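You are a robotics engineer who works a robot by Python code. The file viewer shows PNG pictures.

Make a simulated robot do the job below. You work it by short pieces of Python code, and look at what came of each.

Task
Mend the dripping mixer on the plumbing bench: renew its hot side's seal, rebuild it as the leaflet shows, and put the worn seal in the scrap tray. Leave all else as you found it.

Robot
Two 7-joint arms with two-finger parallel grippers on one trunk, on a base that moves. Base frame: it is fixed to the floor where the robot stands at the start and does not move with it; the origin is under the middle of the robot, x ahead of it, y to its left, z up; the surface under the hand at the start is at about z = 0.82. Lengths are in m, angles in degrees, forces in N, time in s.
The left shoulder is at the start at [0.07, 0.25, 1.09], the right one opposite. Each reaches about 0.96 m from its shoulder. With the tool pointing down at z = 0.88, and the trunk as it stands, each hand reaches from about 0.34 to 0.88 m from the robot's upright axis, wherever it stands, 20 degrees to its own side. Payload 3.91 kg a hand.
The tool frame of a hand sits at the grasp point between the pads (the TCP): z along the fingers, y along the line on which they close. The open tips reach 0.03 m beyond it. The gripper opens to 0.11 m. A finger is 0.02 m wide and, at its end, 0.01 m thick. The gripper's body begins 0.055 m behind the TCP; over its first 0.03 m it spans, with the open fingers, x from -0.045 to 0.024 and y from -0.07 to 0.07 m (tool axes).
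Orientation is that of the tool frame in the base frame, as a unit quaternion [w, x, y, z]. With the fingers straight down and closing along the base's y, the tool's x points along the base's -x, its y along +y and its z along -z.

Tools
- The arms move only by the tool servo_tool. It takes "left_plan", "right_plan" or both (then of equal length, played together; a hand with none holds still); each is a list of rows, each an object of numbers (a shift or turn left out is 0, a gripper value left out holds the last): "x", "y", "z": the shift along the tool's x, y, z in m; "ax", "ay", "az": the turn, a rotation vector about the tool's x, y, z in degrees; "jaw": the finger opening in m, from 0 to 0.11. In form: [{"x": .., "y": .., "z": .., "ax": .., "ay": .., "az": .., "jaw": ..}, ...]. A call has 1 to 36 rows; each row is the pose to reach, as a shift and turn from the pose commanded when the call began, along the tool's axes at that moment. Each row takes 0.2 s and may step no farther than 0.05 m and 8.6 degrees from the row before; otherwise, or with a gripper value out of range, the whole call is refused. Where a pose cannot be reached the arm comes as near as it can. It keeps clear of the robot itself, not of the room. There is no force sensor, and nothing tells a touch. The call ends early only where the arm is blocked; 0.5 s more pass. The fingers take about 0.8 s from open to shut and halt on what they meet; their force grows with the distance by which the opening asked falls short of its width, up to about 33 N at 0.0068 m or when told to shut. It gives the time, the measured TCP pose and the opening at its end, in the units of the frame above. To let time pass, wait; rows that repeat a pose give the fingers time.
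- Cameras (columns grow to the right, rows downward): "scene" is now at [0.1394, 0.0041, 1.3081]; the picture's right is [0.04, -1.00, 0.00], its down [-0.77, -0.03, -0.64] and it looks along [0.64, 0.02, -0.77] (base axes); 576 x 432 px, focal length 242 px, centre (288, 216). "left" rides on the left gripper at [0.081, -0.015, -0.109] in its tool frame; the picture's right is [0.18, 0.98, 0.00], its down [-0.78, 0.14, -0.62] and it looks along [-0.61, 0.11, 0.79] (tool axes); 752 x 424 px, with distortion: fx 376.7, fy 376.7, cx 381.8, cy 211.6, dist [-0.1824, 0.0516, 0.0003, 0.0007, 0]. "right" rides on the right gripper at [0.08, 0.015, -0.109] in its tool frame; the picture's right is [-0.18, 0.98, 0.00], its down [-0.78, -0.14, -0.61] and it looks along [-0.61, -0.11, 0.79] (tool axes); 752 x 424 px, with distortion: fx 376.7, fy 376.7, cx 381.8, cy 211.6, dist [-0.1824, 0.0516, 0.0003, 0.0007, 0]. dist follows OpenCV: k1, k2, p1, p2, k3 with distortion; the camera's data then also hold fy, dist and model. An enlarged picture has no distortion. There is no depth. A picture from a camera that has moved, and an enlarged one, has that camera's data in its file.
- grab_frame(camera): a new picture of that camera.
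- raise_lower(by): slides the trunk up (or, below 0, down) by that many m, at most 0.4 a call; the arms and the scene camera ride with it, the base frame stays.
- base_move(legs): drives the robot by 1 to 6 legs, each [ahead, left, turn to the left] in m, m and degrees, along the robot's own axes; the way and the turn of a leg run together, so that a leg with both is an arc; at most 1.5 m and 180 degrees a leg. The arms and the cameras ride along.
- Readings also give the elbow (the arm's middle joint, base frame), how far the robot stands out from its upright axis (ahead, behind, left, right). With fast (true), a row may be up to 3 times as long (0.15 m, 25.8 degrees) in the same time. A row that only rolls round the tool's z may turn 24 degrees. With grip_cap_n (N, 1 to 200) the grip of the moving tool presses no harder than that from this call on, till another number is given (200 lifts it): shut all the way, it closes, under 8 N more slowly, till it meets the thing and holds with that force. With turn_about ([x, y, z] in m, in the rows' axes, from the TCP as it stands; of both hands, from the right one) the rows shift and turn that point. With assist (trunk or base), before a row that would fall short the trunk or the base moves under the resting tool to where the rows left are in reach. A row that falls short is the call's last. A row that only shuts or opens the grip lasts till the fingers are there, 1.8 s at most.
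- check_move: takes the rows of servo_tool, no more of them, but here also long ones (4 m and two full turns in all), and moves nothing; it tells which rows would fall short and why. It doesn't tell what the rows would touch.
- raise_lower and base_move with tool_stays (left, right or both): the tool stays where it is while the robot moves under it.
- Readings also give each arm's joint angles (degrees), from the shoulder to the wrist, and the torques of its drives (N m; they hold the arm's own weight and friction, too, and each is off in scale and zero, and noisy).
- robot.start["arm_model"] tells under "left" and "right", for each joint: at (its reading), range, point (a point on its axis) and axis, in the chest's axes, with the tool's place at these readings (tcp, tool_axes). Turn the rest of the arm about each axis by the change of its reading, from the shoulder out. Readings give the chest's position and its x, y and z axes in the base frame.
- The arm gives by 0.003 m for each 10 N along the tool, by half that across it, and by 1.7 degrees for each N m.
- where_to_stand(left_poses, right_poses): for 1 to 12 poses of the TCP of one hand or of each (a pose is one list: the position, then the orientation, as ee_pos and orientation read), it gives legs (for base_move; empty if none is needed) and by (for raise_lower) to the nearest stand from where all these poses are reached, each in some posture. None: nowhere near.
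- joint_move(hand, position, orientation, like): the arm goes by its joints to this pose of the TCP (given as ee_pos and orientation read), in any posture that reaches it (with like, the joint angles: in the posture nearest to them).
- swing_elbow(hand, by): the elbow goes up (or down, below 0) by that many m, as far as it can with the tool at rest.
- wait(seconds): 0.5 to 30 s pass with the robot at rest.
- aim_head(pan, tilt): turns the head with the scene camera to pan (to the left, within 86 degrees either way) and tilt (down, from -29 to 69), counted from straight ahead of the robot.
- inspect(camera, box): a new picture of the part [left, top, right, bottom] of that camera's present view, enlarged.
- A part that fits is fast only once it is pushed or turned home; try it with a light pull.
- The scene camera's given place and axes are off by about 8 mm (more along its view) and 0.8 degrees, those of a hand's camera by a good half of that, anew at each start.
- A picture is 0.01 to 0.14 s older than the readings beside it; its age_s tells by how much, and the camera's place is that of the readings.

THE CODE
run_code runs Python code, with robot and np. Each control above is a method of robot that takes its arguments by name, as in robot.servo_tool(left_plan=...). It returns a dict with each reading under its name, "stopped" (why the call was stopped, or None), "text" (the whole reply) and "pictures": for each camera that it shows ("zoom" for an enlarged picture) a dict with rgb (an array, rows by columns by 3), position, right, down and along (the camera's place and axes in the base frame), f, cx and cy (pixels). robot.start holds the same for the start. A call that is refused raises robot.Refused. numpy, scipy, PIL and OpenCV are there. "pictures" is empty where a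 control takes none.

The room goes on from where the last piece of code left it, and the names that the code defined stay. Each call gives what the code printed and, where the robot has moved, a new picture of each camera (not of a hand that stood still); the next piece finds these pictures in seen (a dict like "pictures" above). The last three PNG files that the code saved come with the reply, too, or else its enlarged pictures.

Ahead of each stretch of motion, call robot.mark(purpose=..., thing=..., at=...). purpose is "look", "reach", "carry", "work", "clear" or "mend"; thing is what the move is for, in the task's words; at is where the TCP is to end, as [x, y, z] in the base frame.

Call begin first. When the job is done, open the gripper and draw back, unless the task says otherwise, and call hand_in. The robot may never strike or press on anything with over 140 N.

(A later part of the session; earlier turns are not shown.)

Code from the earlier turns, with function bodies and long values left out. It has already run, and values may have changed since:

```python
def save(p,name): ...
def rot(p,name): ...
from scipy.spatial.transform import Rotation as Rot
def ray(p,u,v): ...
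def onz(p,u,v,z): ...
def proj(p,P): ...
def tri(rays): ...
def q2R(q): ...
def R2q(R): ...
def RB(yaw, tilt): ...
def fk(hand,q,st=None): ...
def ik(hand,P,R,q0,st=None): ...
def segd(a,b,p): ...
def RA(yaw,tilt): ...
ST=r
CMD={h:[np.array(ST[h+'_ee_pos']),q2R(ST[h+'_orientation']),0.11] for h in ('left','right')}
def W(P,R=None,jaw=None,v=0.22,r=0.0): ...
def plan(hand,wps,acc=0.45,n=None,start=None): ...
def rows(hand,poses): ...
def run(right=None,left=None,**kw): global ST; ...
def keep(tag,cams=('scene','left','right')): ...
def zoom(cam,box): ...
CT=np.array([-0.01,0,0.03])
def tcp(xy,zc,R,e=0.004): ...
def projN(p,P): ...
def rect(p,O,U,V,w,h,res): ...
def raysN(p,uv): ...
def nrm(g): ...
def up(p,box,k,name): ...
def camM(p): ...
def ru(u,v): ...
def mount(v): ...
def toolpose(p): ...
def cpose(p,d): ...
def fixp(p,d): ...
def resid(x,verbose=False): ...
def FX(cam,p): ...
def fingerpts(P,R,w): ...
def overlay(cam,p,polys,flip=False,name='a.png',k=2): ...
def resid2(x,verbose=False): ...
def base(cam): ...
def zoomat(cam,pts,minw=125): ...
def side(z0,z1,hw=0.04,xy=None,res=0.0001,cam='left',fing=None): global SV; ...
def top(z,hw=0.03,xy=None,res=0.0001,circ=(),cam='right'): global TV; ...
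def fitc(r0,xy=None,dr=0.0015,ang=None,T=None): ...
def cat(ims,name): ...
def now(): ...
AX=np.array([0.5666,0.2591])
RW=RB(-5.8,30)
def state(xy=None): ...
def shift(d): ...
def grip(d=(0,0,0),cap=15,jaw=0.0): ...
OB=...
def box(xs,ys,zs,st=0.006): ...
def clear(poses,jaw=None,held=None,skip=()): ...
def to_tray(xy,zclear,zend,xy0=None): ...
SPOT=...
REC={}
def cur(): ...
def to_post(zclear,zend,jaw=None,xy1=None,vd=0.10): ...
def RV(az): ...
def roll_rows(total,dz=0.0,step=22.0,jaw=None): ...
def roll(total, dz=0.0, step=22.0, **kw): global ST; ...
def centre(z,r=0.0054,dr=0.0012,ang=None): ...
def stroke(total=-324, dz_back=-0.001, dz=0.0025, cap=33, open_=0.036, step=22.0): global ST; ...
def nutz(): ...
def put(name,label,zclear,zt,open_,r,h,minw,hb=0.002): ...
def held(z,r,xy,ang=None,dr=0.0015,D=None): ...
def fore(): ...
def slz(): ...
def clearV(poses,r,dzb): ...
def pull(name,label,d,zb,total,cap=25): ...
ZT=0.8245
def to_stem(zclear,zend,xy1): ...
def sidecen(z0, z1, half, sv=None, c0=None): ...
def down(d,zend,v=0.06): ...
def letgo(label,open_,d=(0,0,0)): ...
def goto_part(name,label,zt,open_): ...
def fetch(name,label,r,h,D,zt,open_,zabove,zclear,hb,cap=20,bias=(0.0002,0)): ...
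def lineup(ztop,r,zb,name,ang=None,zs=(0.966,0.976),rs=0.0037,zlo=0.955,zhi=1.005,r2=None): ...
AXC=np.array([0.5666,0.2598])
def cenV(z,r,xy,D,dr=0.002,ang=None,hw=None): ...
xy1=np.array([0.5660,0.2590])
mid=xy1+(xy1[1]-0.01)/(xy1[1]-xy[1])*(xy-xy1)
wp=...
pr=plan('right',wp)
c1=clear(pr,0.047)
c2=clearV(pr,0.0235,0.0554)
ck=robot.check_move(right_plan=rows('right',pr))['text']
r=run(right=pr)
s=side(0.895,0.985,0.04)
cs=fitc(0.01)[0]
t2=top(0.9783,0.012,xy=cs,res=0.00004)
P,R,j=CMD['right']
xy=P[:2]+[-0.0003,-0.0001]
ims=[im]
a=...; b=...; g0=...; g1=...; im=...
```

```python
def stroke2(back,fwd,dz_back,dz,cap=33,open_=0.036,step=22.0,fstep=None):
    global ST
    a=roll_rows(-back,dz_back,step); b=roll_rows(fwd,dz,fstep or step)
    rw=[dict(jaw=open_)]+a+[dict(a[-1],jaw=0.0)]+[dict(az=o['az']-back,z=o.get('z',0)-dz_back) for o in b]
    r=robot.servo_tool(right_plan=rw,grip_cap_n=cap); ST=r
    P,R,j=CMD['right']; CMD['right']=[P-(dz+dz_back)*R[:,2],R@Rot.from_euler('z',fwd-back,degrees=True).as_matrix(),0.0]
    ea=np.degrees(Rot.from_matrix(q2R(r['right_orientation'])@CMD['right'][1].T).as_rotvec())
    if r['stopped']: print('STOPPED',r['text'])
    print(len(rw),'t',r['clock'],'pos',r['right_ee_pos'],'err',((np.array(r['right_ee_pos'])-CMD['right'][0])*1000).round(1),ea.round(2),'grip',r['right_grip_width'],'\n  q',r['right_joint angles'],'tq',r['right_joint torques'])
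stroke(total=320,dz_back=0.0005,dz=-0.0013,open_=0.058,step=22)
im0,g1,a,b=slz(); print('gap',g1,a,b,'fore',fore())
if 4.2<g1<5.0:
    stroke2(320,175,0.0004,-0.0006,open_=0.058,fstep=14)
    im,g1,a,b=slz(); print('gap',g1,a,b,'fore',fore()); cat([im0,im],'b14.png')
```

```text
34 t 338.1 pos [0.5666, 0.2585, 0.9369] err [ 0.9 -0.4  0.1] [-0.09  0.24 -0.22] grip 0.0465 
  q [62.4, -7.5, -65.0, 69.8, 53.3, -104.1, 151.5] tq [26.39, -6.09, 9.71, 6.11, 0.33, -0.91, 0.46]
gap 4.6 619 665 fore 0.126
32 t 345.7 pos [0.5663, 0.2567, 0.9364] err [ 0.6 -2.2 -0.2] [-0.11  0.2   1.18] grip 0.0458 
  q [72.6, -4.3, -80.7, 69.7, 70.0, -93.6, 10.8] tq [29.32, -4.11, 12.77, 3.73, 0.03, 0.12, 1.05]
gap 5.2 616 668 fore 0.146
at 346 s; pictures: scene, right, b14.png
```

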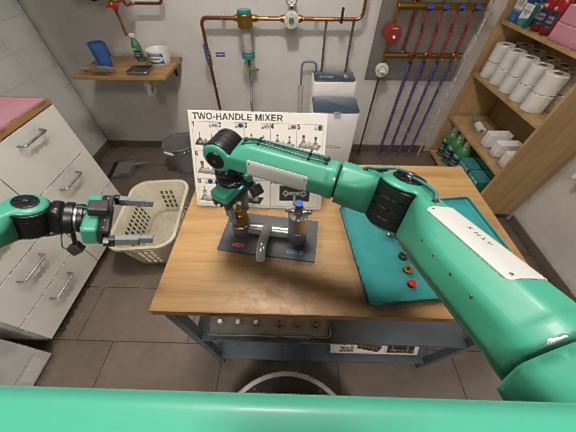

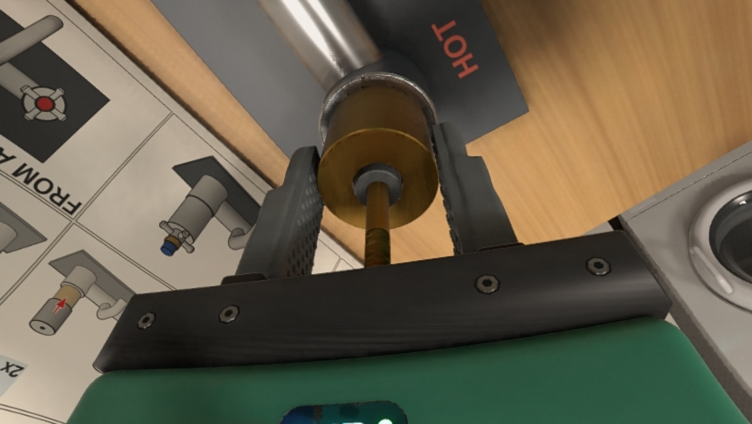

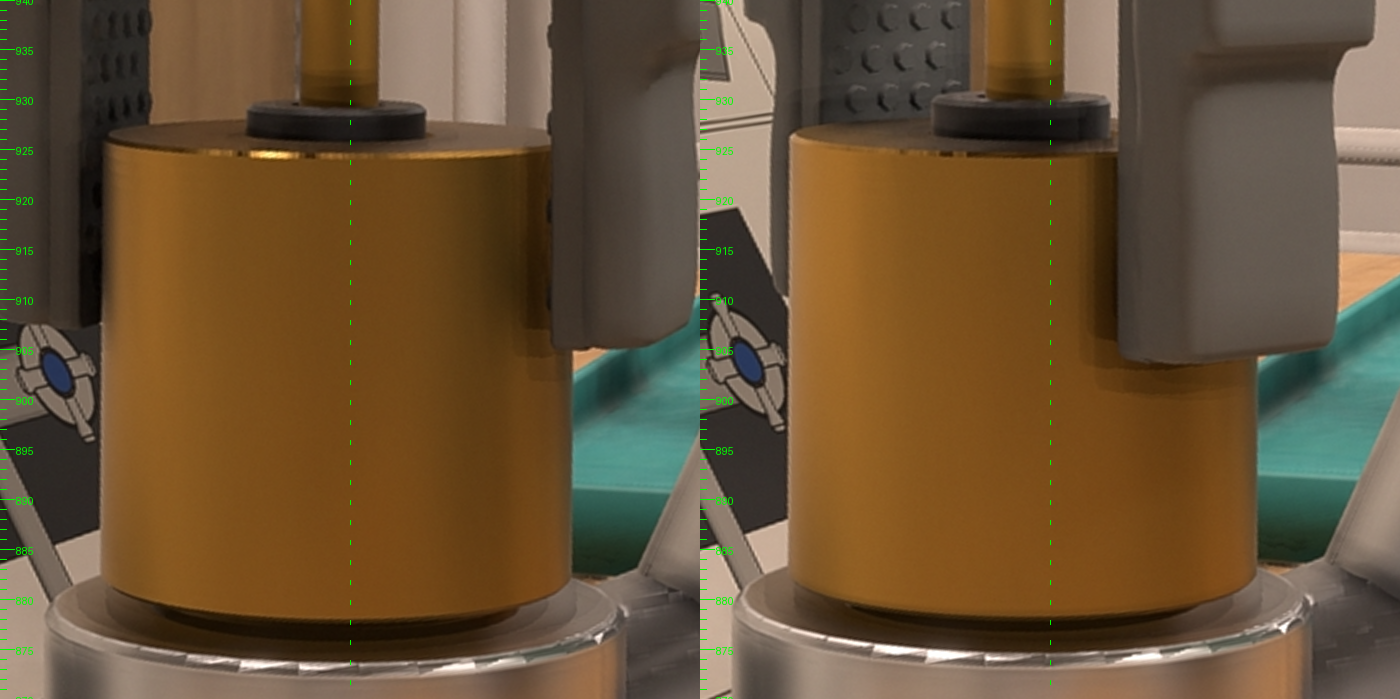

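```python
OB['hot']=[(AX[0],AX[1],0.029,0.878),(AX[0],AX[1],0.0235,0.925),(AX[0],AX[1],0.009,0.929),(AX[0],AX[1],0.004,0.9785)]
robot.mark(purpose='clear',thing='brass sleeve',at=shift([0,0,0.1]).tolist())
P,R,j=CMD['right']; run(right=[(P,R,0.062)]); s0=side(0.865,0.935,0.035)
xy=np.array(SPOT['ring']); mid=P[:2]+(P[1]-0.02)/(P[1]-xy[1])*(xy-P[:2]); zt=0.8258
wp=[W([*P[:2],1.045],RV(-92),v=0.14,r=0.018),W([*mid,1.045],RB(-42,15),0.042,v=0.24,r=0.06),W(tcp(xy,zt+0.06,RW),RW,v=0.24,r=0.03),W(tcp(xy,zt,RW),v=0.09)]
pr=plan('right',wp); c1=clear(pr); print(len(pr),c1); ck=robot.check_move(right_plan=rows('right',pr))['text']; print(ck)
assert 'every row' in ck and min(c1.values())>=6
robot.mark(purpose='reach',thing='black ring',at=tcp(xy,zt,RW).tolist())
run(right=pr)
def take(name,label,r,h,D,zabove,zclear,hb,cap=20,bias=(0.0002,0),rfit=None):
    im,off=held(ZT+h,rfit or r,SPOT[name],D=D,dr=0.0025); assert np.linalg.norm(off)<0.003
    robot.mark(purpose='carry',thing=label+' onto the stem',at=tcp(AXC,REC[name]['g'][2],RW).tolist())
    rr=grip([off[0]+bias[0],off[1]+bias[1],0],cap=cap); assert rr['right_grip_width']>2*r-0.004
    del OB[name]
    pr=plan('right',to_stem(zclear,zabove,AXC)); c1=clear(pr,2*r,(r,hb)); print(len(pr),c1); assert min(c1.values())>=6
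    rr=run(right=pr); assert rr['right_grip_width']>2*r-0.004
    return im
AXC=np.array([0.5666,0.2596])
im=take('ring','black ring',0.0128,0.009,25.7,0.986,1.012,0.001)
lineup(0.9942,0.0128,0.985,'r4.png'); cat([s0,im],'r5.png')
```

```text
right t 346.2 n 1 pos [0.5661, 0.2585, 0.9363] err mm [ 0.4 -0.4 -0.3] deg [-0.33  0.34  0.26] grip 0.0621 
   q [72.6, -4.5, -80.6, 69.5, 70.0, -93.7, 11.6] elbow [0.4308, -0.0866, 1.1127] chest z 1.2278 
   tq [28.17, -3.56, 12.43, 4.48, -0.03, -0.42, 0.48]
23 {'cold': 29, 'spout': 46, 'hot': 7, 'cap': 45, 'nut': 22, 'handle': 23, 'ring': 8}
every row is in reach
right t 351.2 n 23 pos [0.4786, -0.2152, 0.8569] err mm [-1.1 -1.2  0.1] deg [ 0.19  0.05 -0.2 ] grip 0.0416 
   q [70.3, 67.4, -104.1, 124.3, 32.0, -60.7, -97.1] elbow [0.2085, -0.5026, 1.1661] chest z 1.2268 
   tq [16.09, 3.99, 10.91, 4.72, -0.43, -0.33, 0.48]
part-fingers mm [0.59 4.87] dia 24.46 q 0.31 top above corner mm -0.7
Traceback (most recent call last):
  File "code87", line 20, in <module>
    im=take('ring','black ring',0.0128,0.009,25.7,0.986,1.012,0.001)
  File "code87", line 12, in take
    im,off=held(ZT+h,rfit or r,SPOT[name],D=D,dr=0.0025); assert np.linalg.norm(off)<0.003
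                                                                 ^^^^^^^^^^^^^^^^^^^^^^^^^
AssertionError
at 351 s; pictures: scene, right, 769_zoom.png, 773_zoom.png
```

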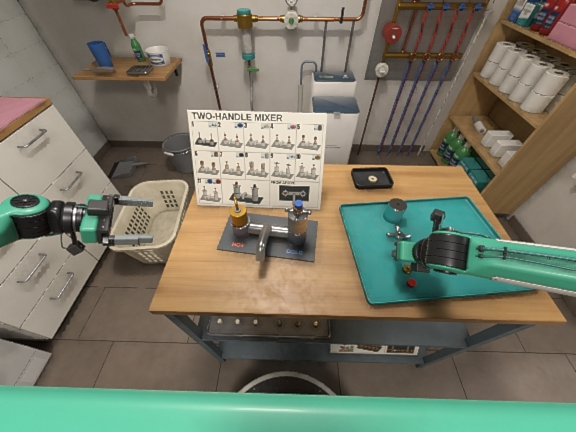

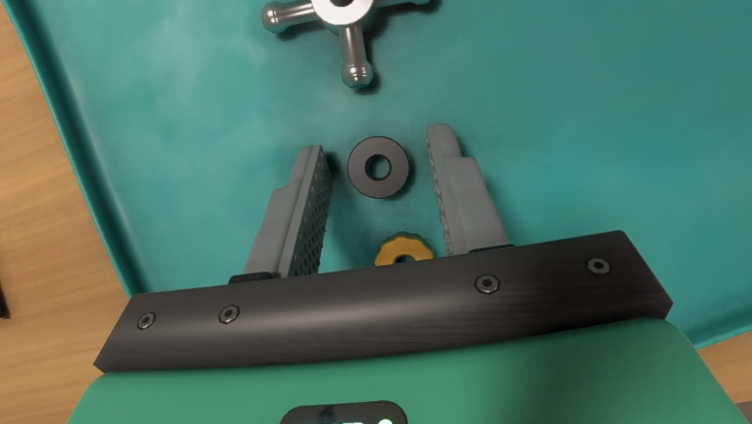

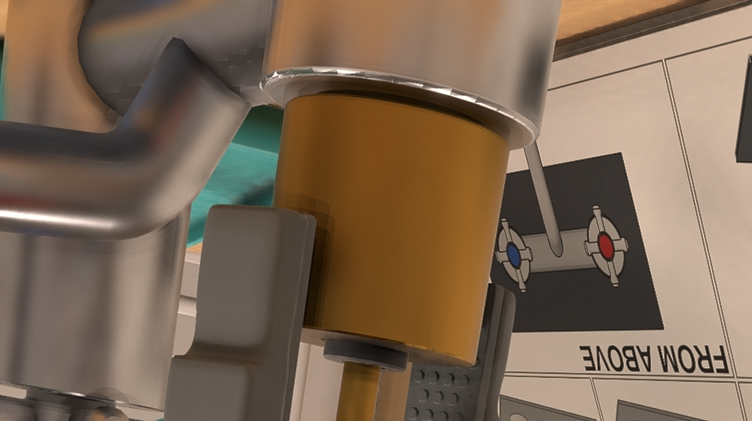

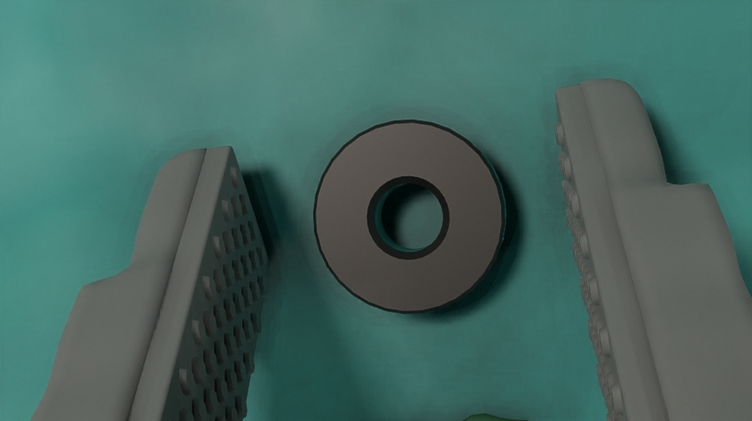

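```python
def held(z,r,xy,ang=None,dr=0.0015,D=None):
    P,R=toolpose(base('right')); f=R[:,2].copy();f[2]=0;f/=np.linalg.norm(f); a=P+R@CT+0.004*f
    im=top(z,max(0.02,r+0.01),xy=a[:2]); c,d,q=fitc(r,dr=dr,ang=ang)
    o=TV['Z']['position']; zz=z
    if D: c=o[:2]+(c-o[:2])*D/d; zz=o[2]+(z-o[2])*D/d
    print('part-fingers mm',((c-a[:2])*1000).round(2),'dia',d,'q',q,'top above corner mm',round((zz-a[2])*1000,1)); return im,c-a[:2]
im,off=held(ZT+0.009,0.0128,None,D=25.7); assert np.linalg.norm(off)<0.0015
im=take('ring','black ring',0.0128,0.009,25.7,0.986,1.012,0.001)
lineup(0.9942,0.0128,0.985,'r4.png'); cat([side(0.865,0.935,0.035),im],'r5.png')
```

```text
part-fingers mm [-0.26  0.13] dia 25.84 q 0.56 top above corner mm 8.1
part-fingers mm [-0.25  0.12] dia 25.84 q 0.53 top above corner mm 8.1
right t 353.0 n 1 pos [0.48, -0.2149, 0.8556] err mm [ 0.3 -0.9 -1.2] deg [ 0.06  0.28 -0.12] grip 0.0248 
   q [70.5, 67.3, -104.0, 124.2, 32.4, -61.0, -97.4] elbow [0.2116, -0.501, 1.1668] chest z 1.2268 
   tq [15.83, 3.74, 10.95, 4.84, -0.45, -0.33, 0.52]
18 {'cold': 27, 'hot': 12, 'cap': 47, 'nut': 17, 'handle': 21}
right t 357.6 n 18 pos [0.5554, 0.2586, 1.0184] err mm [-0.9 -2.   1.4] deg [ 0.06  0.28 -0.12] grip 0.0243 
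   q [87.3, -2.3, -93.0, 89.1, 57.8, -91.0, -82.0] elbow [0.4495, -0.1055, 1.2039] chest z 1.2239 
   tq [27.76, -1.03, 14.01, 2.13, -0.53, -0.43, 0.45]
side: stem (np.float64(-2.1), np.float64(7.0)) part (np.float64(-1.25), np.float64(25.7)) part-stem along U mm 0.85
part [0.5664 0.2566] 26.28 0.74
at 358 s; pictures: scene, right, r4.png, r5.png
```

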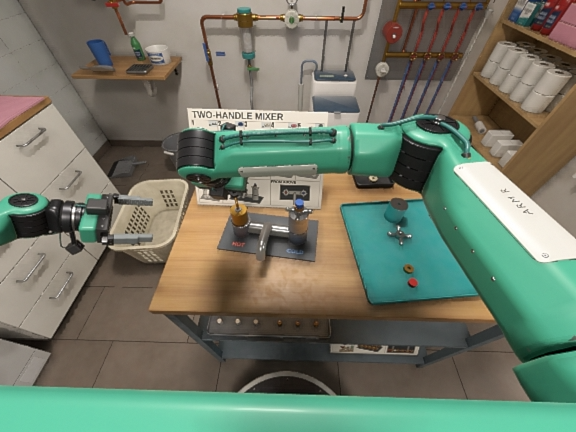

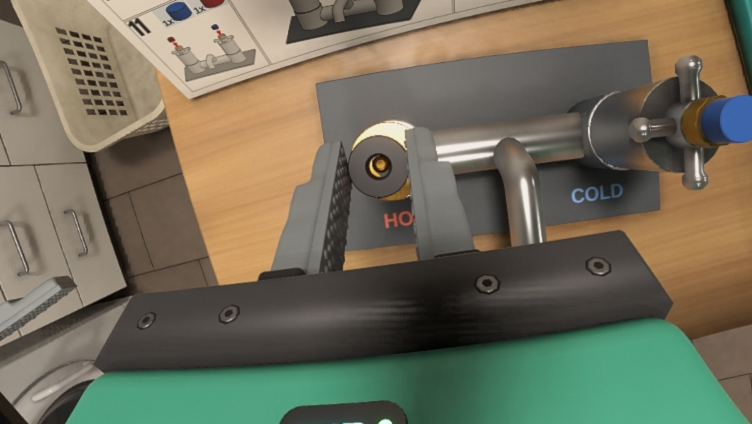

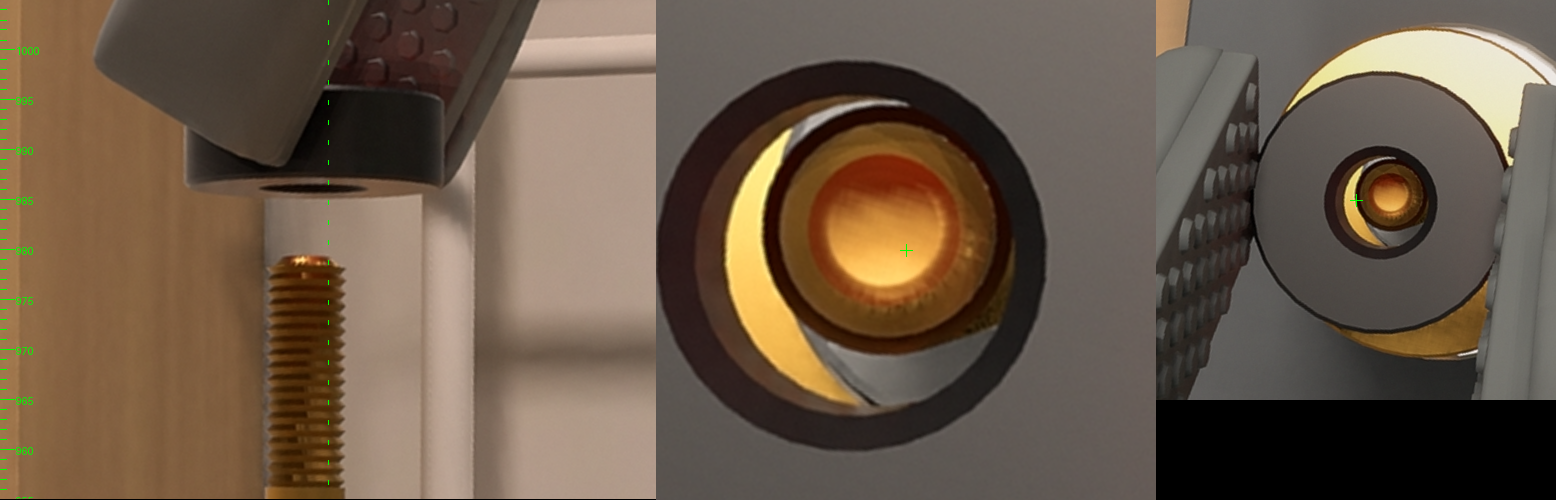

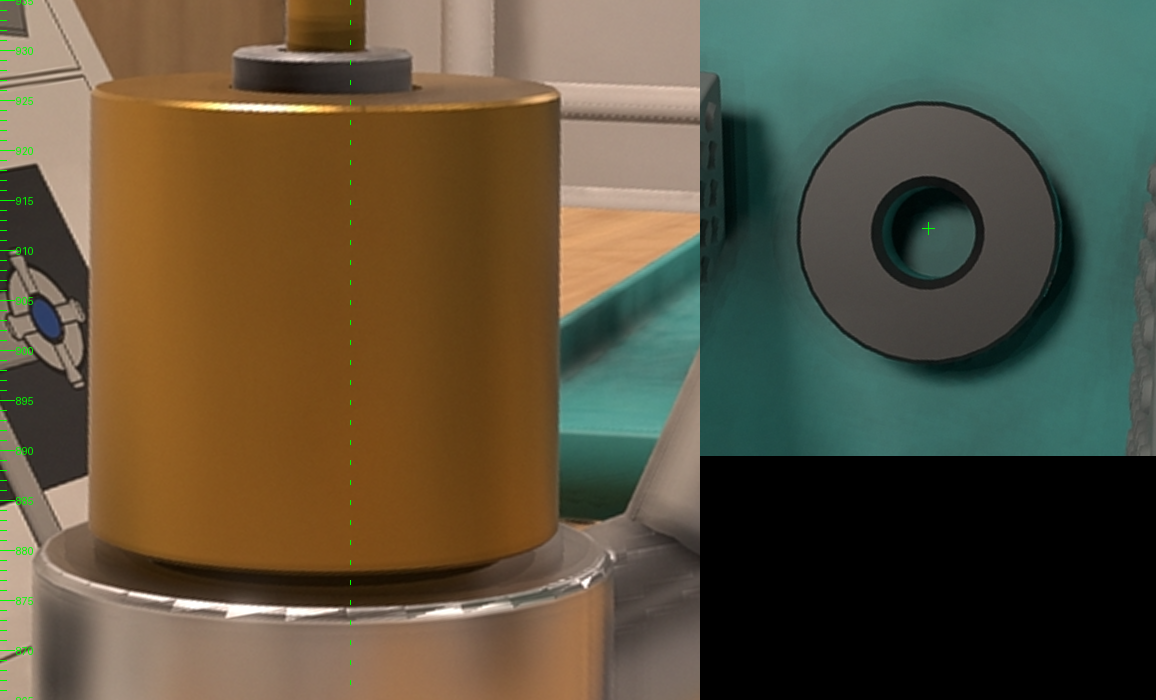

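```python
down([0.0006,0.0006],0.9298)
cat([side(0.915,0.965,0.035),top(0.938,0.025,res=0.0001)],'r6.png')
```

```text
right t 359.5 n 8 pos [0.557, 0.2613, 0.9624] err mm [0.1 0.1 1.6] deg [ 0.06  0.28 -0.12] grip 0.0243 
   q [83.0, -2.9, -96.7, 87.2, 53.6, -87.5, -80.7] elbow [0.4474, -0.1009, 1.1735] chest z 1.2239 
   tq [27.47, -2.52, 13.65, 2.73, -0.68, -0.29, 0.41]
at 360 s; pictures: scene, right, r6.png
```

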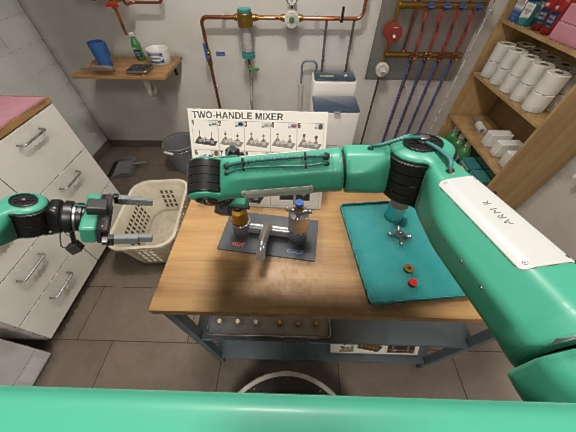

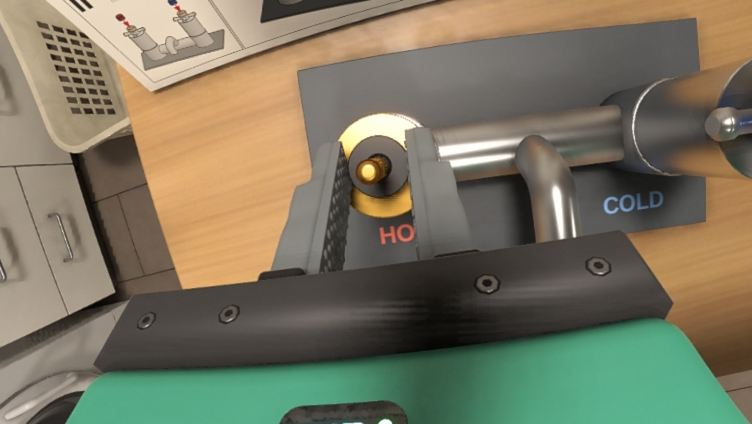

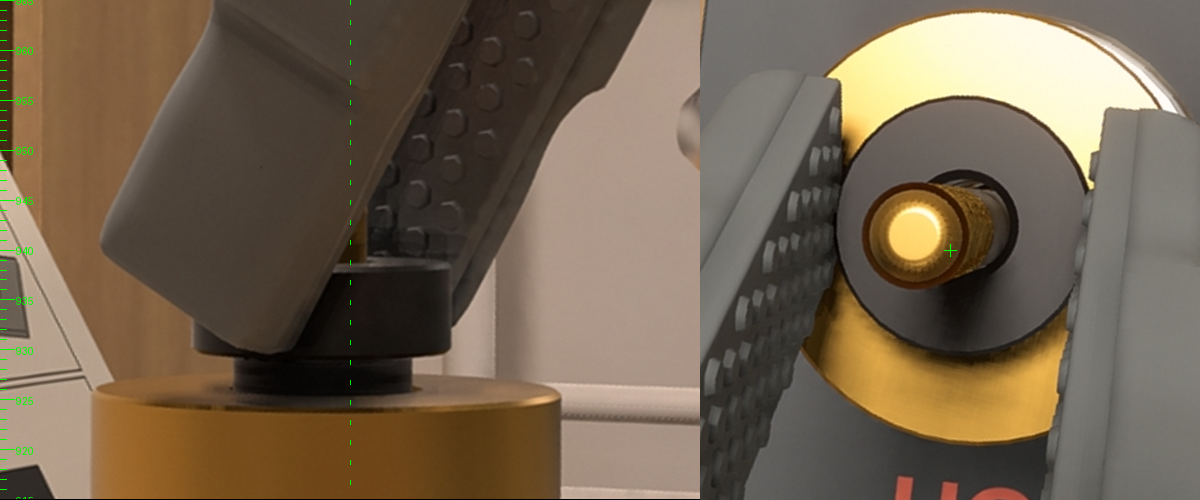

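```python
letgo('black ring',0.042)
OB['hot']=[(AX[0],AX[1],0.029,0.878),(AX[0],AX[1],0.0235,0.925),(AX[0],AX[1],0.013,0.938),(AX[0],AX[1],0.004,0.9785)]
AXC=np.array([0.5667,0.2598])
goto_part('shroud','chrome shroud',0.8605,0.073)
im=take('shroud','chrome shroud',0.0273,0.0625,54.6,0.9640,1.047,0.0355,cap=25)
s=side(0.895,1.0,0.04,res=0.000125); a=sidecen(0.905,0.915,0.0235); b=sidecen(0.932,0.94,0.0275); print(a,b)
t1=top(0.991,0.032,res=0.00013); c,d,q=fitc(0.0273,dr=0.003); print(c,d,q)
t2=top(0.9783,0.008,xy=c,res=0.000032)
cat([s,t2,t1],'s5.png')
```

```text
right t 360.1 n 1 pos [0.5571, 0.2613, 0.9623] err mm [0.2 0.1 1.5] deg [-0.06  0.07 -0.15] grip 0.0426 
   q [83.0, -2.9, -96.8, 87.2, 53.4, -87.5, -80.6] elbow [0.4474, -0.1009, 1.1735] chest z 1.2239 
   tq [26.97, -2.34, 13.71, 2.34, -0.55, -0.41, 0.45]
19 {'cold': 31, 'spout': 38, 'hot': 7, 'handle': 47, 'shroud': 9}
right t 364.8 n 19 pos [0.6277, -0.2201, 0.8911] err mm [-0.  -1.1 -0.4] deg [0.13 0.17 0.02] grip 0.0729 
   q [78.4, 56.6, -99.2, 102.9, 50.8, -58.0, -113.6] elbow [0.2856, -0.4638, 1.1708] chest z 1.2199 
   tq [23.28, 2.27, 13.4, 3.24, -0.46, -0.04, 0.44]
part-fingers mm [ 0.15 -0.51] dia 55.16 q 0.81 top above corner mm 26.8
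right t 366.0 n 2 pos [0.6274, -0.2205, 0.8915] err mm [-0.7 -1.   0. ] deg [ 0.02  0.17 -0.01] grip 0.0546 
   q [78.3, 56.5, -99.2, 102.8, 50.5, -57.9, -113.6] elbow [0.2797, -0.4597, 1.1697] chest z 1.2199 
   tq [23.72, 2.7, 13.74, 2.91, -0.47, -0.09, 0.43]
23 {'cold': 27, 'spout': 39, 'hot': 23, 'handle': 15}
right t 371.1 n 23 pos [0.5578, 0.2606, 0.9952] err mm [ 1.4 -0.2  0.2] deg [ 0.02  0.17 -0.01] grip 0.0541 
   q [88.1, -2.8, -96.4, 88.4, 58.5, -88.1, -80.4] elbow [0.4496, -0.099, 1.2021] chest z 1.2191 
   tq [27.23, -1.63, 14.29, 2.03, -0.63, -0.38, 0.39]
(np.float64(-2.38), np.float64(46.75)) (np.float64(-2.12), np.float64(55.0))
[0.5669 0.2572] 54.78 0.67
at 371 s; pictures: scene, right, s5.png
```

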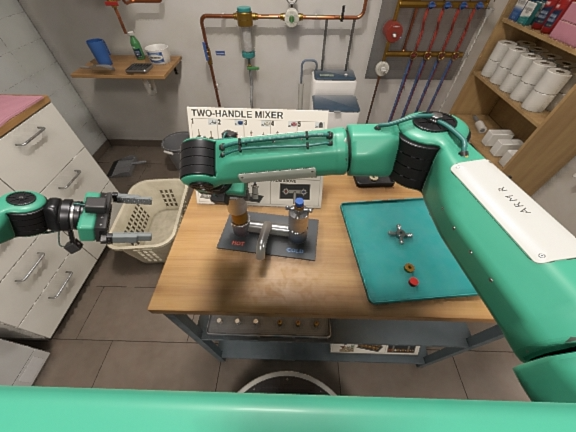

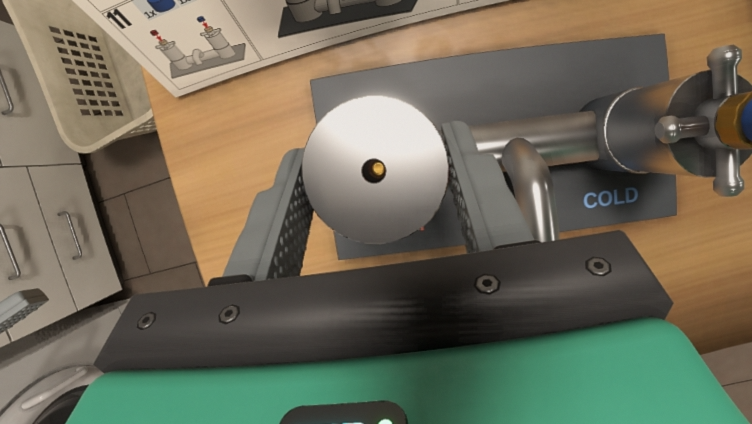

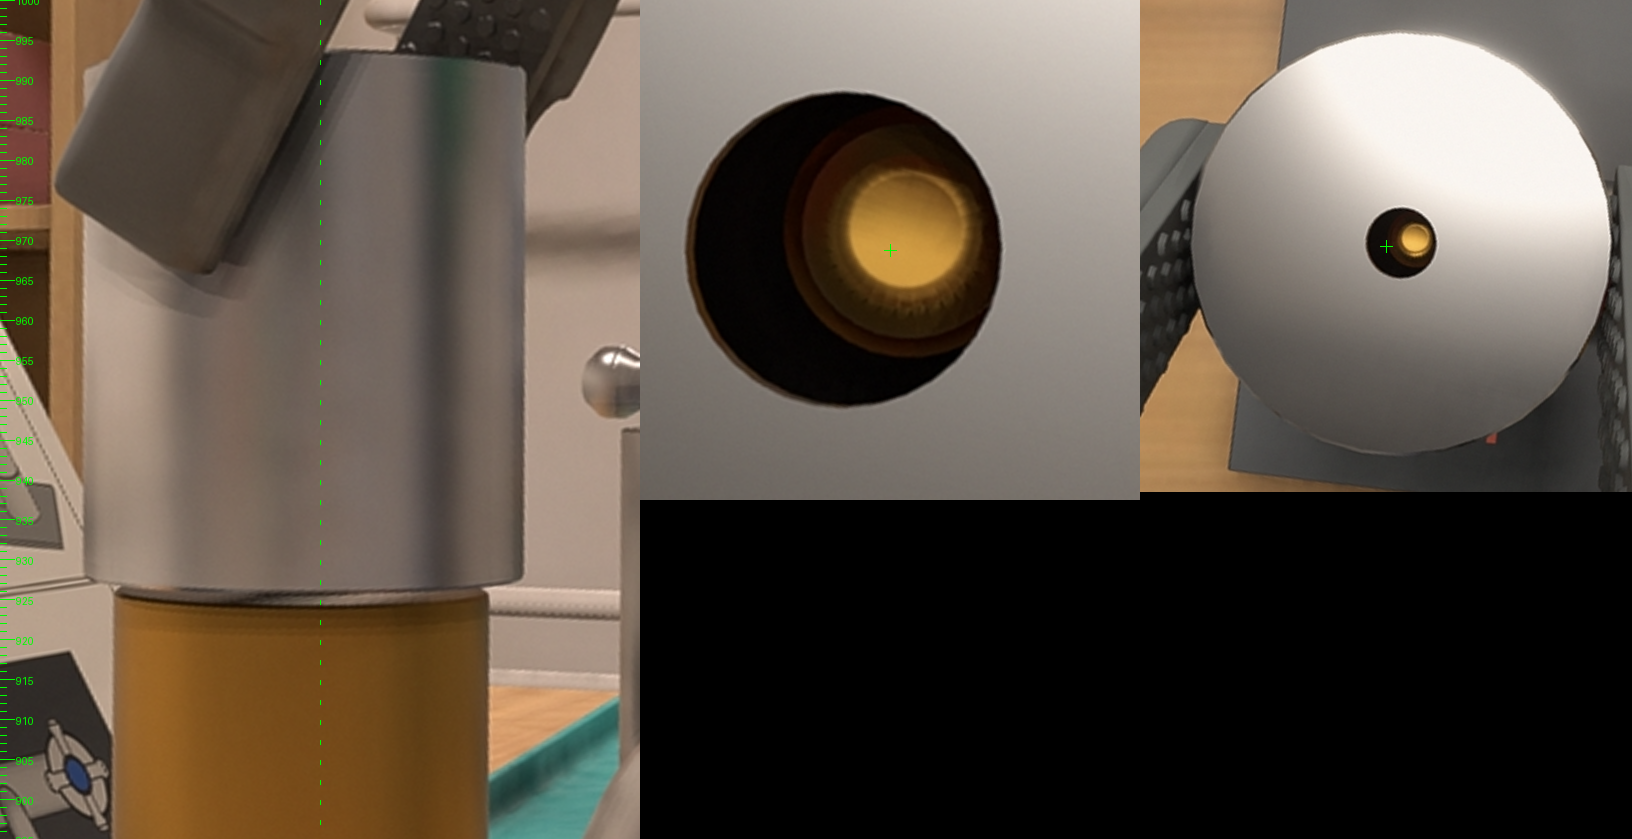

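```python
down([0.00055,-0.0005],0.9153,v=0.035)
cat([side(0.865,0.985,0.04,res=0.00016),top(0.942,0.035,res=0.0001)],'s6.png')
```

```text
right t 373.1 n 9 pos [0.5579, 0.2599, 0.9483] err mm [ 0.9 -0.4  2. ] deg [ 0.02  0.06 -0.01] grip 0.0541 
   q [84.3, -3.2, -99.4, 87.0, 54.7, -85.2, -79.2] elbow [0.4463, -0.0984, 1.1757] chest z 1.2192 
   tq [26.48, -1.56, 12.53, 2.97, -0.27, -0.34, 0.43]
at 373 s; pictures: scene, right, s6.png
```

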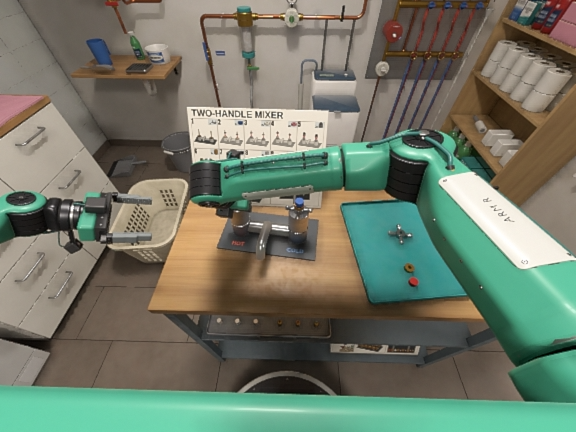

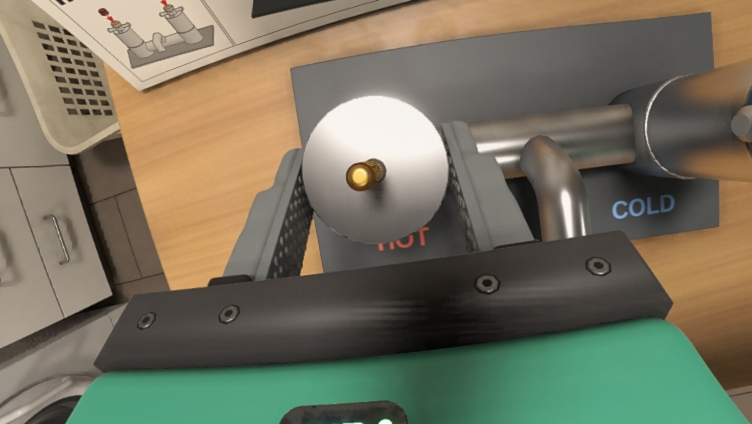

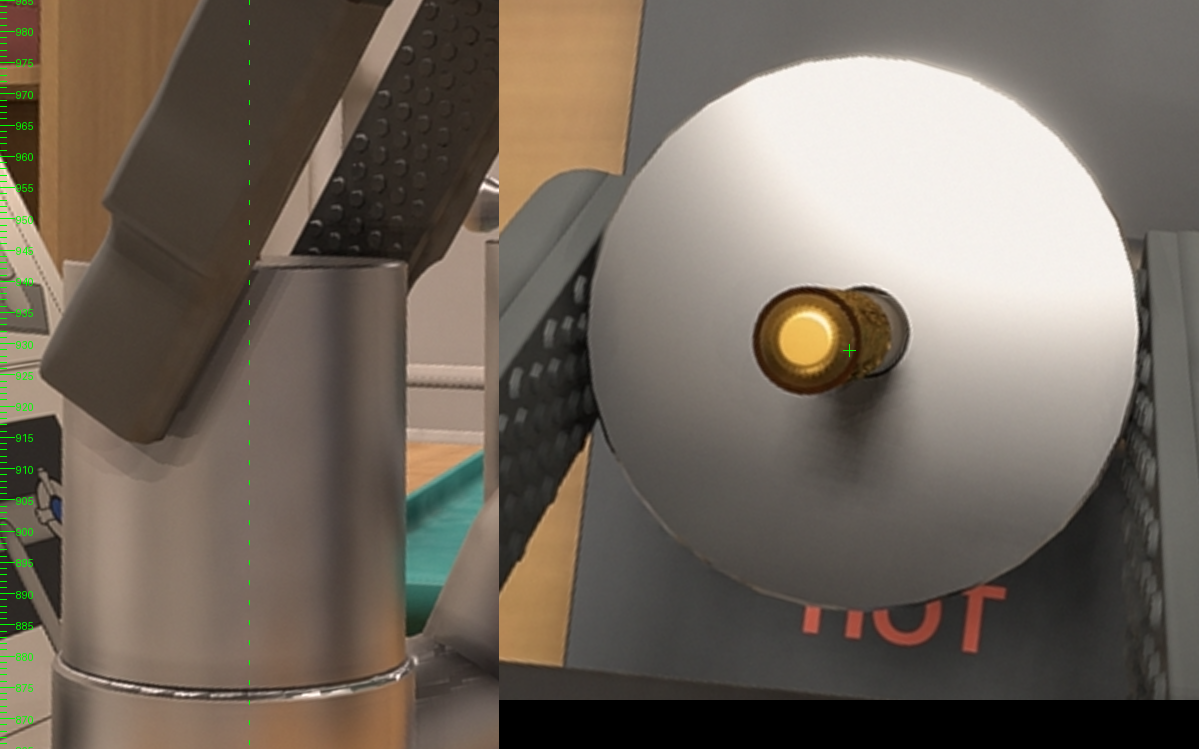

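```python
letgo('chrome shroud',0.073)
OB['hot']=[(AX[0],AX[1],0.029,0.942),(AX[0],AX[1],0.004,0.9785)]
AXC=np.array([0.5670,0.2596])
goto_part('handle','cross handle',0.8268,0.088)
i0=top(ZT+0.008,0.045,xy=SPOT['handle'],res=0.00016)
im=take('handle','cross handle',0.0365,0.016,25.5,0.9875,1.014,0.002,cap=25,rfit=0.0128)
s=side(0.955,1.015,0.045); a=sidecen(0.966,0.976,0.0037); b=sidecen(0.9865,0.988,0.013); print(a,b)
t1=top(1.001,0.02); c,d,q=fitc(0.0128,dr=0.003); print(c,d,q)
t2=top(0.9783,0.008,xy=c,res=0.000032)
cat([s,t2,t1],'h5.png'); cat([i0,top(0.993,0.045,res=0.00016)],'h6.png')
```

```text
right t 373.6 n 1 pos [0.5579, 0.26, 0.9465] err mm [ 0.9 -0.3  0.2] deg [-0.06  0.07 -0.15] grip 0.0735 
   q [84.2, -3.2, -99.5, 86.9, 54.7, -85.2, -79.2] elbow [0.4463, -0.0984, 1.1757] chest z 1.2191 
   tq [27.4, -1.95, 13.76, 2.56, -0.55, -0.45, 0.48]
19 {'cold': 25, 'spout': 18, 'hot': 7, 'handle': 8}
right t 377.8 n 19 pos [0.5491, -0.2195, 0.8581] err mm [-0.6 -0.5  0.3] deg [ 0.26 -0.06 -0.06] grip 0.0873 
   q [76.2, 62.4, -104.6, 114.4, 40.4, -57.4, -103.2] elbow [0.2474, -0.4879, 1.1639] chest z 1.2177 
   tq [19.71, 2.82, 11.99, 3.94, -0.51, -0.13, 0.45]
part-fingers mm [-0.91 -1.23] dia 25.05 q 0.84 top above corner mm 11.4
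right t 379.0 n 2 pos [0.5483, -0.2212, 0.858] err mm [-0.7 -1.   0.2] deg [0.13 0.06 0.02] grip 0.0714 
   q [76.2, 62.6, -104.7, 114.5, 40.6, -57.5, -103.4] elbow [0.2425, -0.4846, 1.1644] chest z 1.2177 
   tq [20.24, 2.1, 12.44, 3.82, -0.42, -0.22, 0.42]
18 {'cold': 27, 'hot': 33}
right t 383.8 n 18 pos [0.5576, 0.2599, 1.019] err mm [ 0.9 -0.7  0.5] deg [0.21 0.05 0.16] grip 0.0714 
   q [89.5, -2.3, -93.9, 89.3, 59.7, -90.1, -81.5] elbow [0.4509, -0.1079, 1.2105] chest z 1.2171 
   tq [27.72, -1.28, 13.91, 1.62, -0.76, -0.35, 0.44]
(np.float64(-2.0), np.float64(6.9)) (np.float64(-1.85), np.float64(25.2))
[0.5678 0.2574] 25.3 0.84
at 384 s; pictures: scene, right, h5.png, h6.png
```

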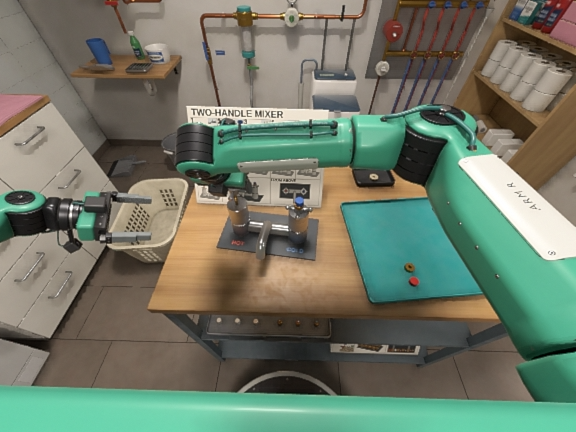

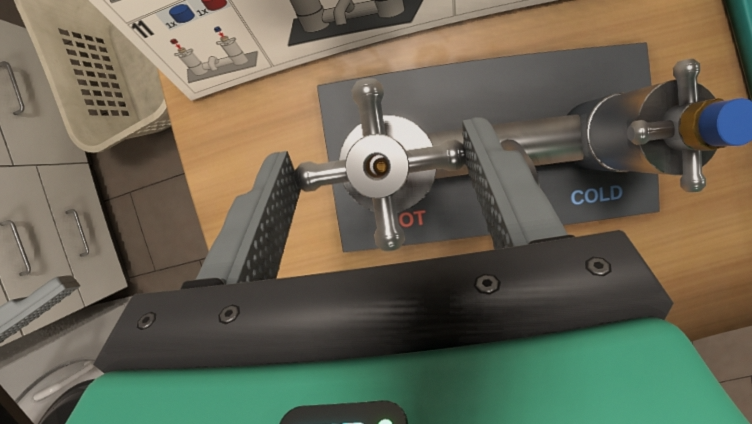

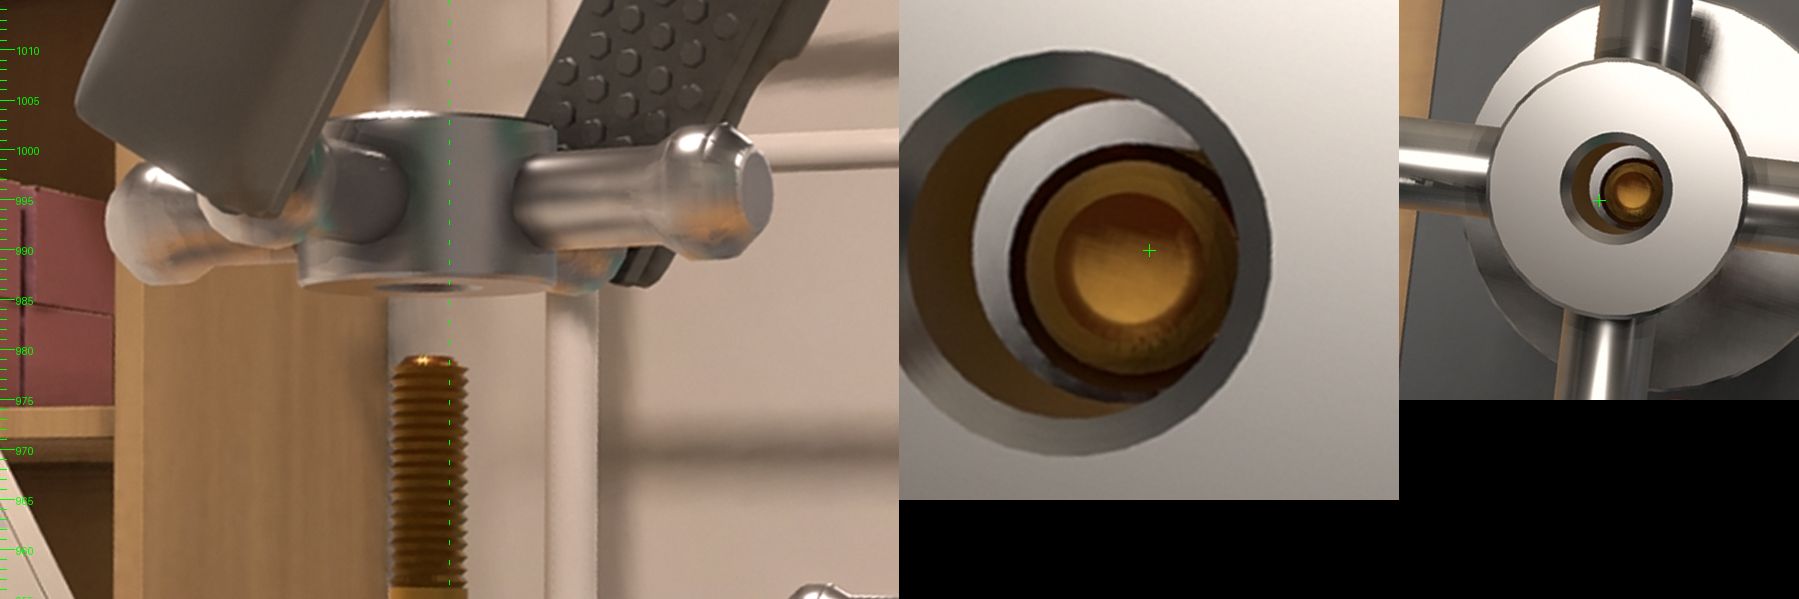

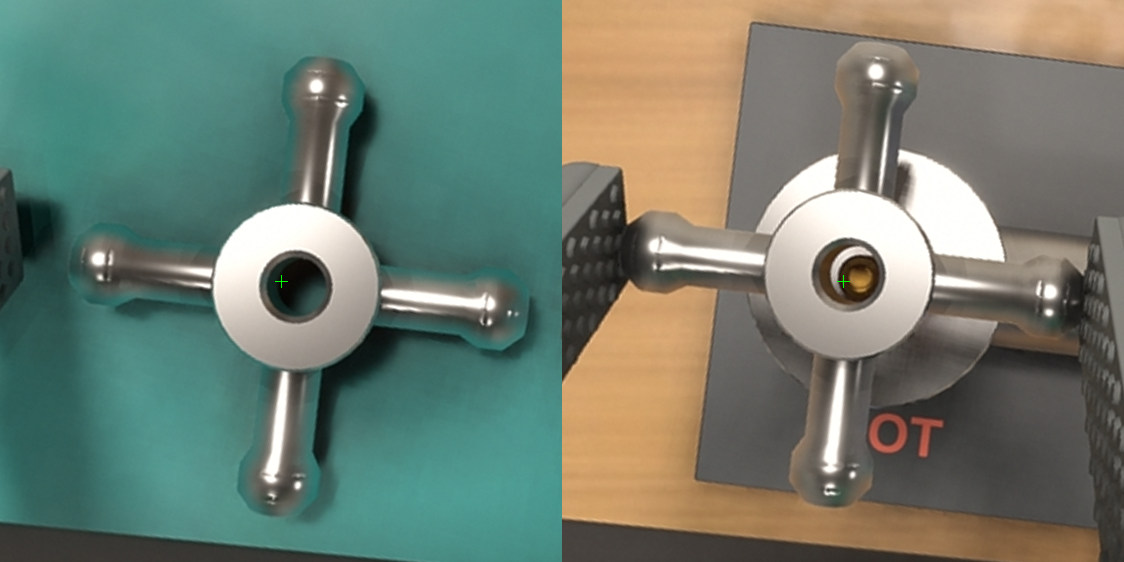

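```python
down([-0.00045,0.00045],0.9440,v=0.035)
cat([side(0.93,0.99,0.05),top(0.95,0.05,res=0.00016)],'h7.png')
```

```text
right t 385.7 n 8 pos [0.5565, 0.2593, 0.9771] err mm [ 0.2 -1.8  2.1] deg [0.21 0.05 0.16] grip 0.0714 
   q [87.1, -2.8, -97.4, 88.4, 57.4, -87.0, -79.9] elbow [0.447, -0.0985, 1.19] chest z 1.2134 
   tq [26.65, -0.79, 13.0, 2.41, -0.57, -0.28, 0.47]
at 386 s; pictures: scene, right, h7.png
```

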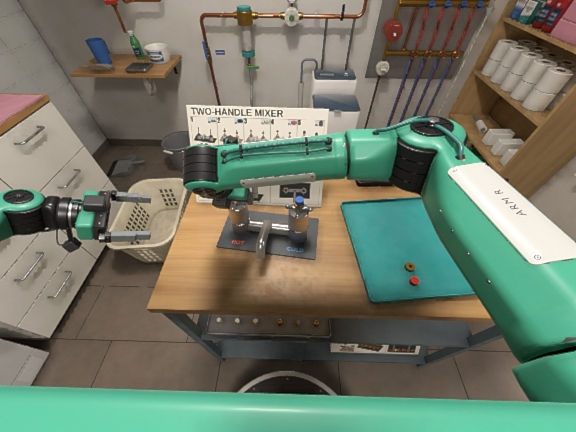

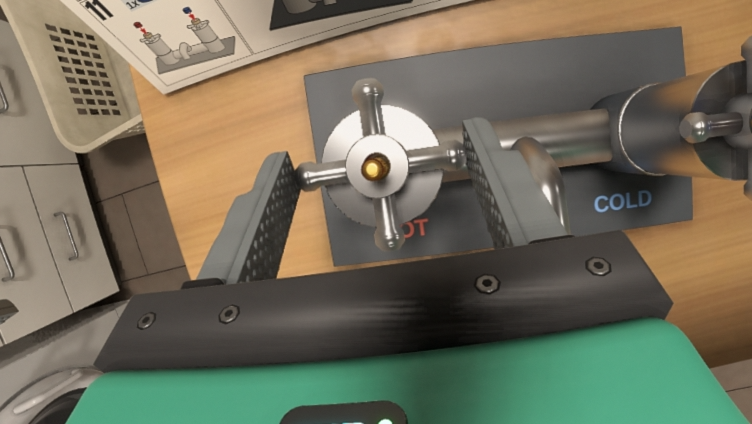

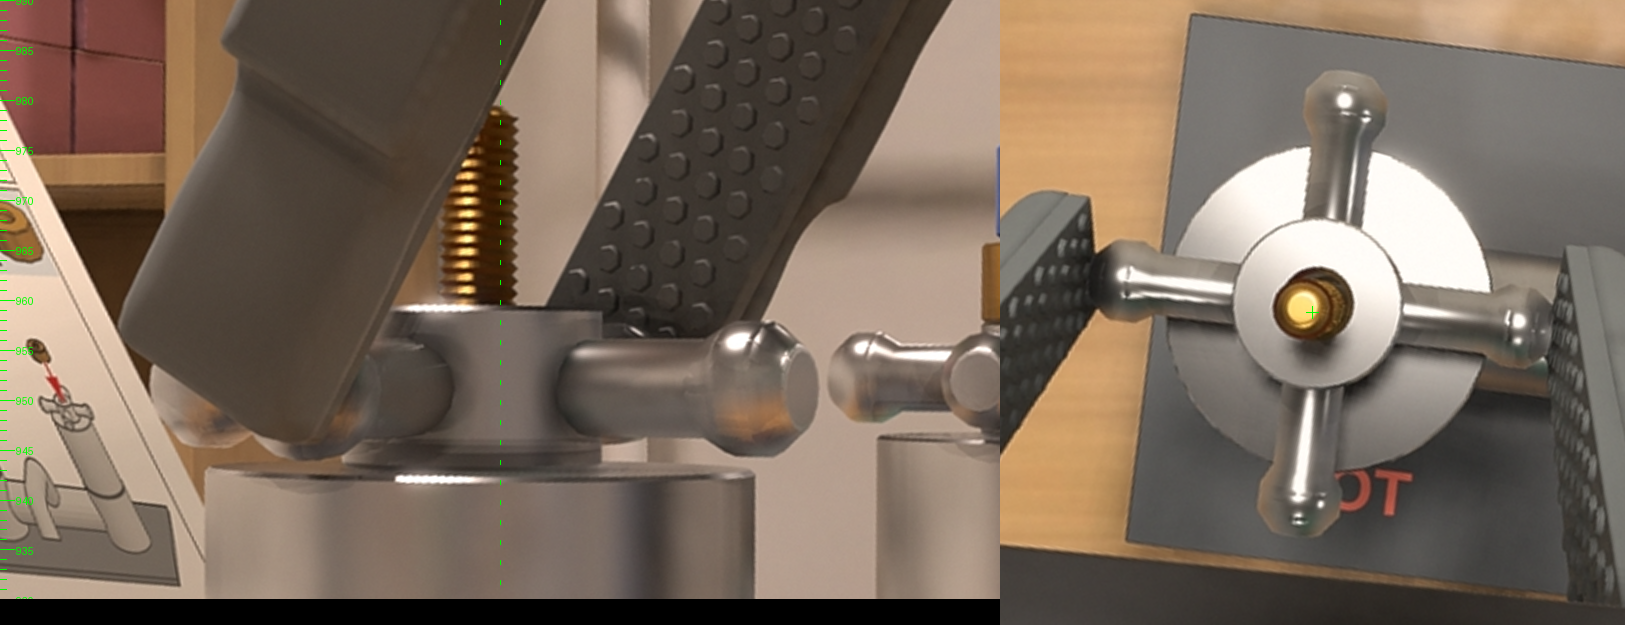

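```python
letgo('cross handle',0.088,d=(-0.00045,-0.0002,0))
OB['hot']=[(AX[0],AX[1],0.029,0.942),(AX[0],AX[1],0.0365,0.958),(AX[0],AX[1],0.004,0.9785)]
xy=np.array(SPOT['nut']); c=cur(); mid=c[:2]+(c[1]-0.02)/(c[1]-xy[1])*(xy-c[:2]); zt=0.8568
wp=[W(tcp(c[:2],1.012,RW),RW,v=0.14,r=0.018),W([*mid,1.045],RB(-5.8,15),0.06,v=0.24,r=0.06),W([*xy,zt+0.06],RV(-5.8),0.042,v=0.24,r=0.03),W([*xy,zt],v=0.09)]
pr=plan('right',wp); c1=clear(pr); print(len(pr),c1); assert min(c1.values())>=6
robot.mark(purpose='reach',thing='brass nut',at=[*xy,zt])
run(right=pr)
P,R=toolpose(base('right'))
i1,e1=cenV(0.8357,0.0054,P[:2],10.85,dr=0.0015,hw=0.02); print(fitc(0.0126,dr=0.001))
cat([side(0.93,0.99,0.05),i1.resize((600,600))],'u1.png')
```

```text
right t 386.3 n 2 pos [0.5561, 0.2604, 0.9751] err mm [ 0.3 -0.5  0.1] deg [0.1  0.06 0.13] grip 0.0884 
   q [87.1, -2.8, -97.5, 88.5, 57.3, -87.1, -79.8] elbow [0.4485, -0.0982, 1.1935] chest z 1.2133 
   tq [27.07, -1.56, 13.88, 2.22, -0.5, -0.47, 0.41]
19 {'cold': 29, 'spout': 33, 'hot': 7, 'cap': 25, 'nut': 8}
right t 391.0 n 19 pos [0.4462, -0.2159, 0.8568] err mm [-0.8 -0.9  0. ] deg [ 0.01  0.11 -0.16] grip 0.0423 
   q [73.2, 65.5, -97.1, 117.5, 72.9, -73.5, -119.2] elbow [0.2254, -0.496, 1.1606] chest z 1.2139 
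   tq [18.91, 2.96, 12.08, 3.76, 0.08, -0.4, 0.44]
in tool mm [-0.99  0.02 21.15] world [-0.98  0.08] dia 10.81 1.0
(array([ 0.4467, -0.217 ]), 24.46, 0.28)
at 391 s; pictures: scene, right, u1.png
```

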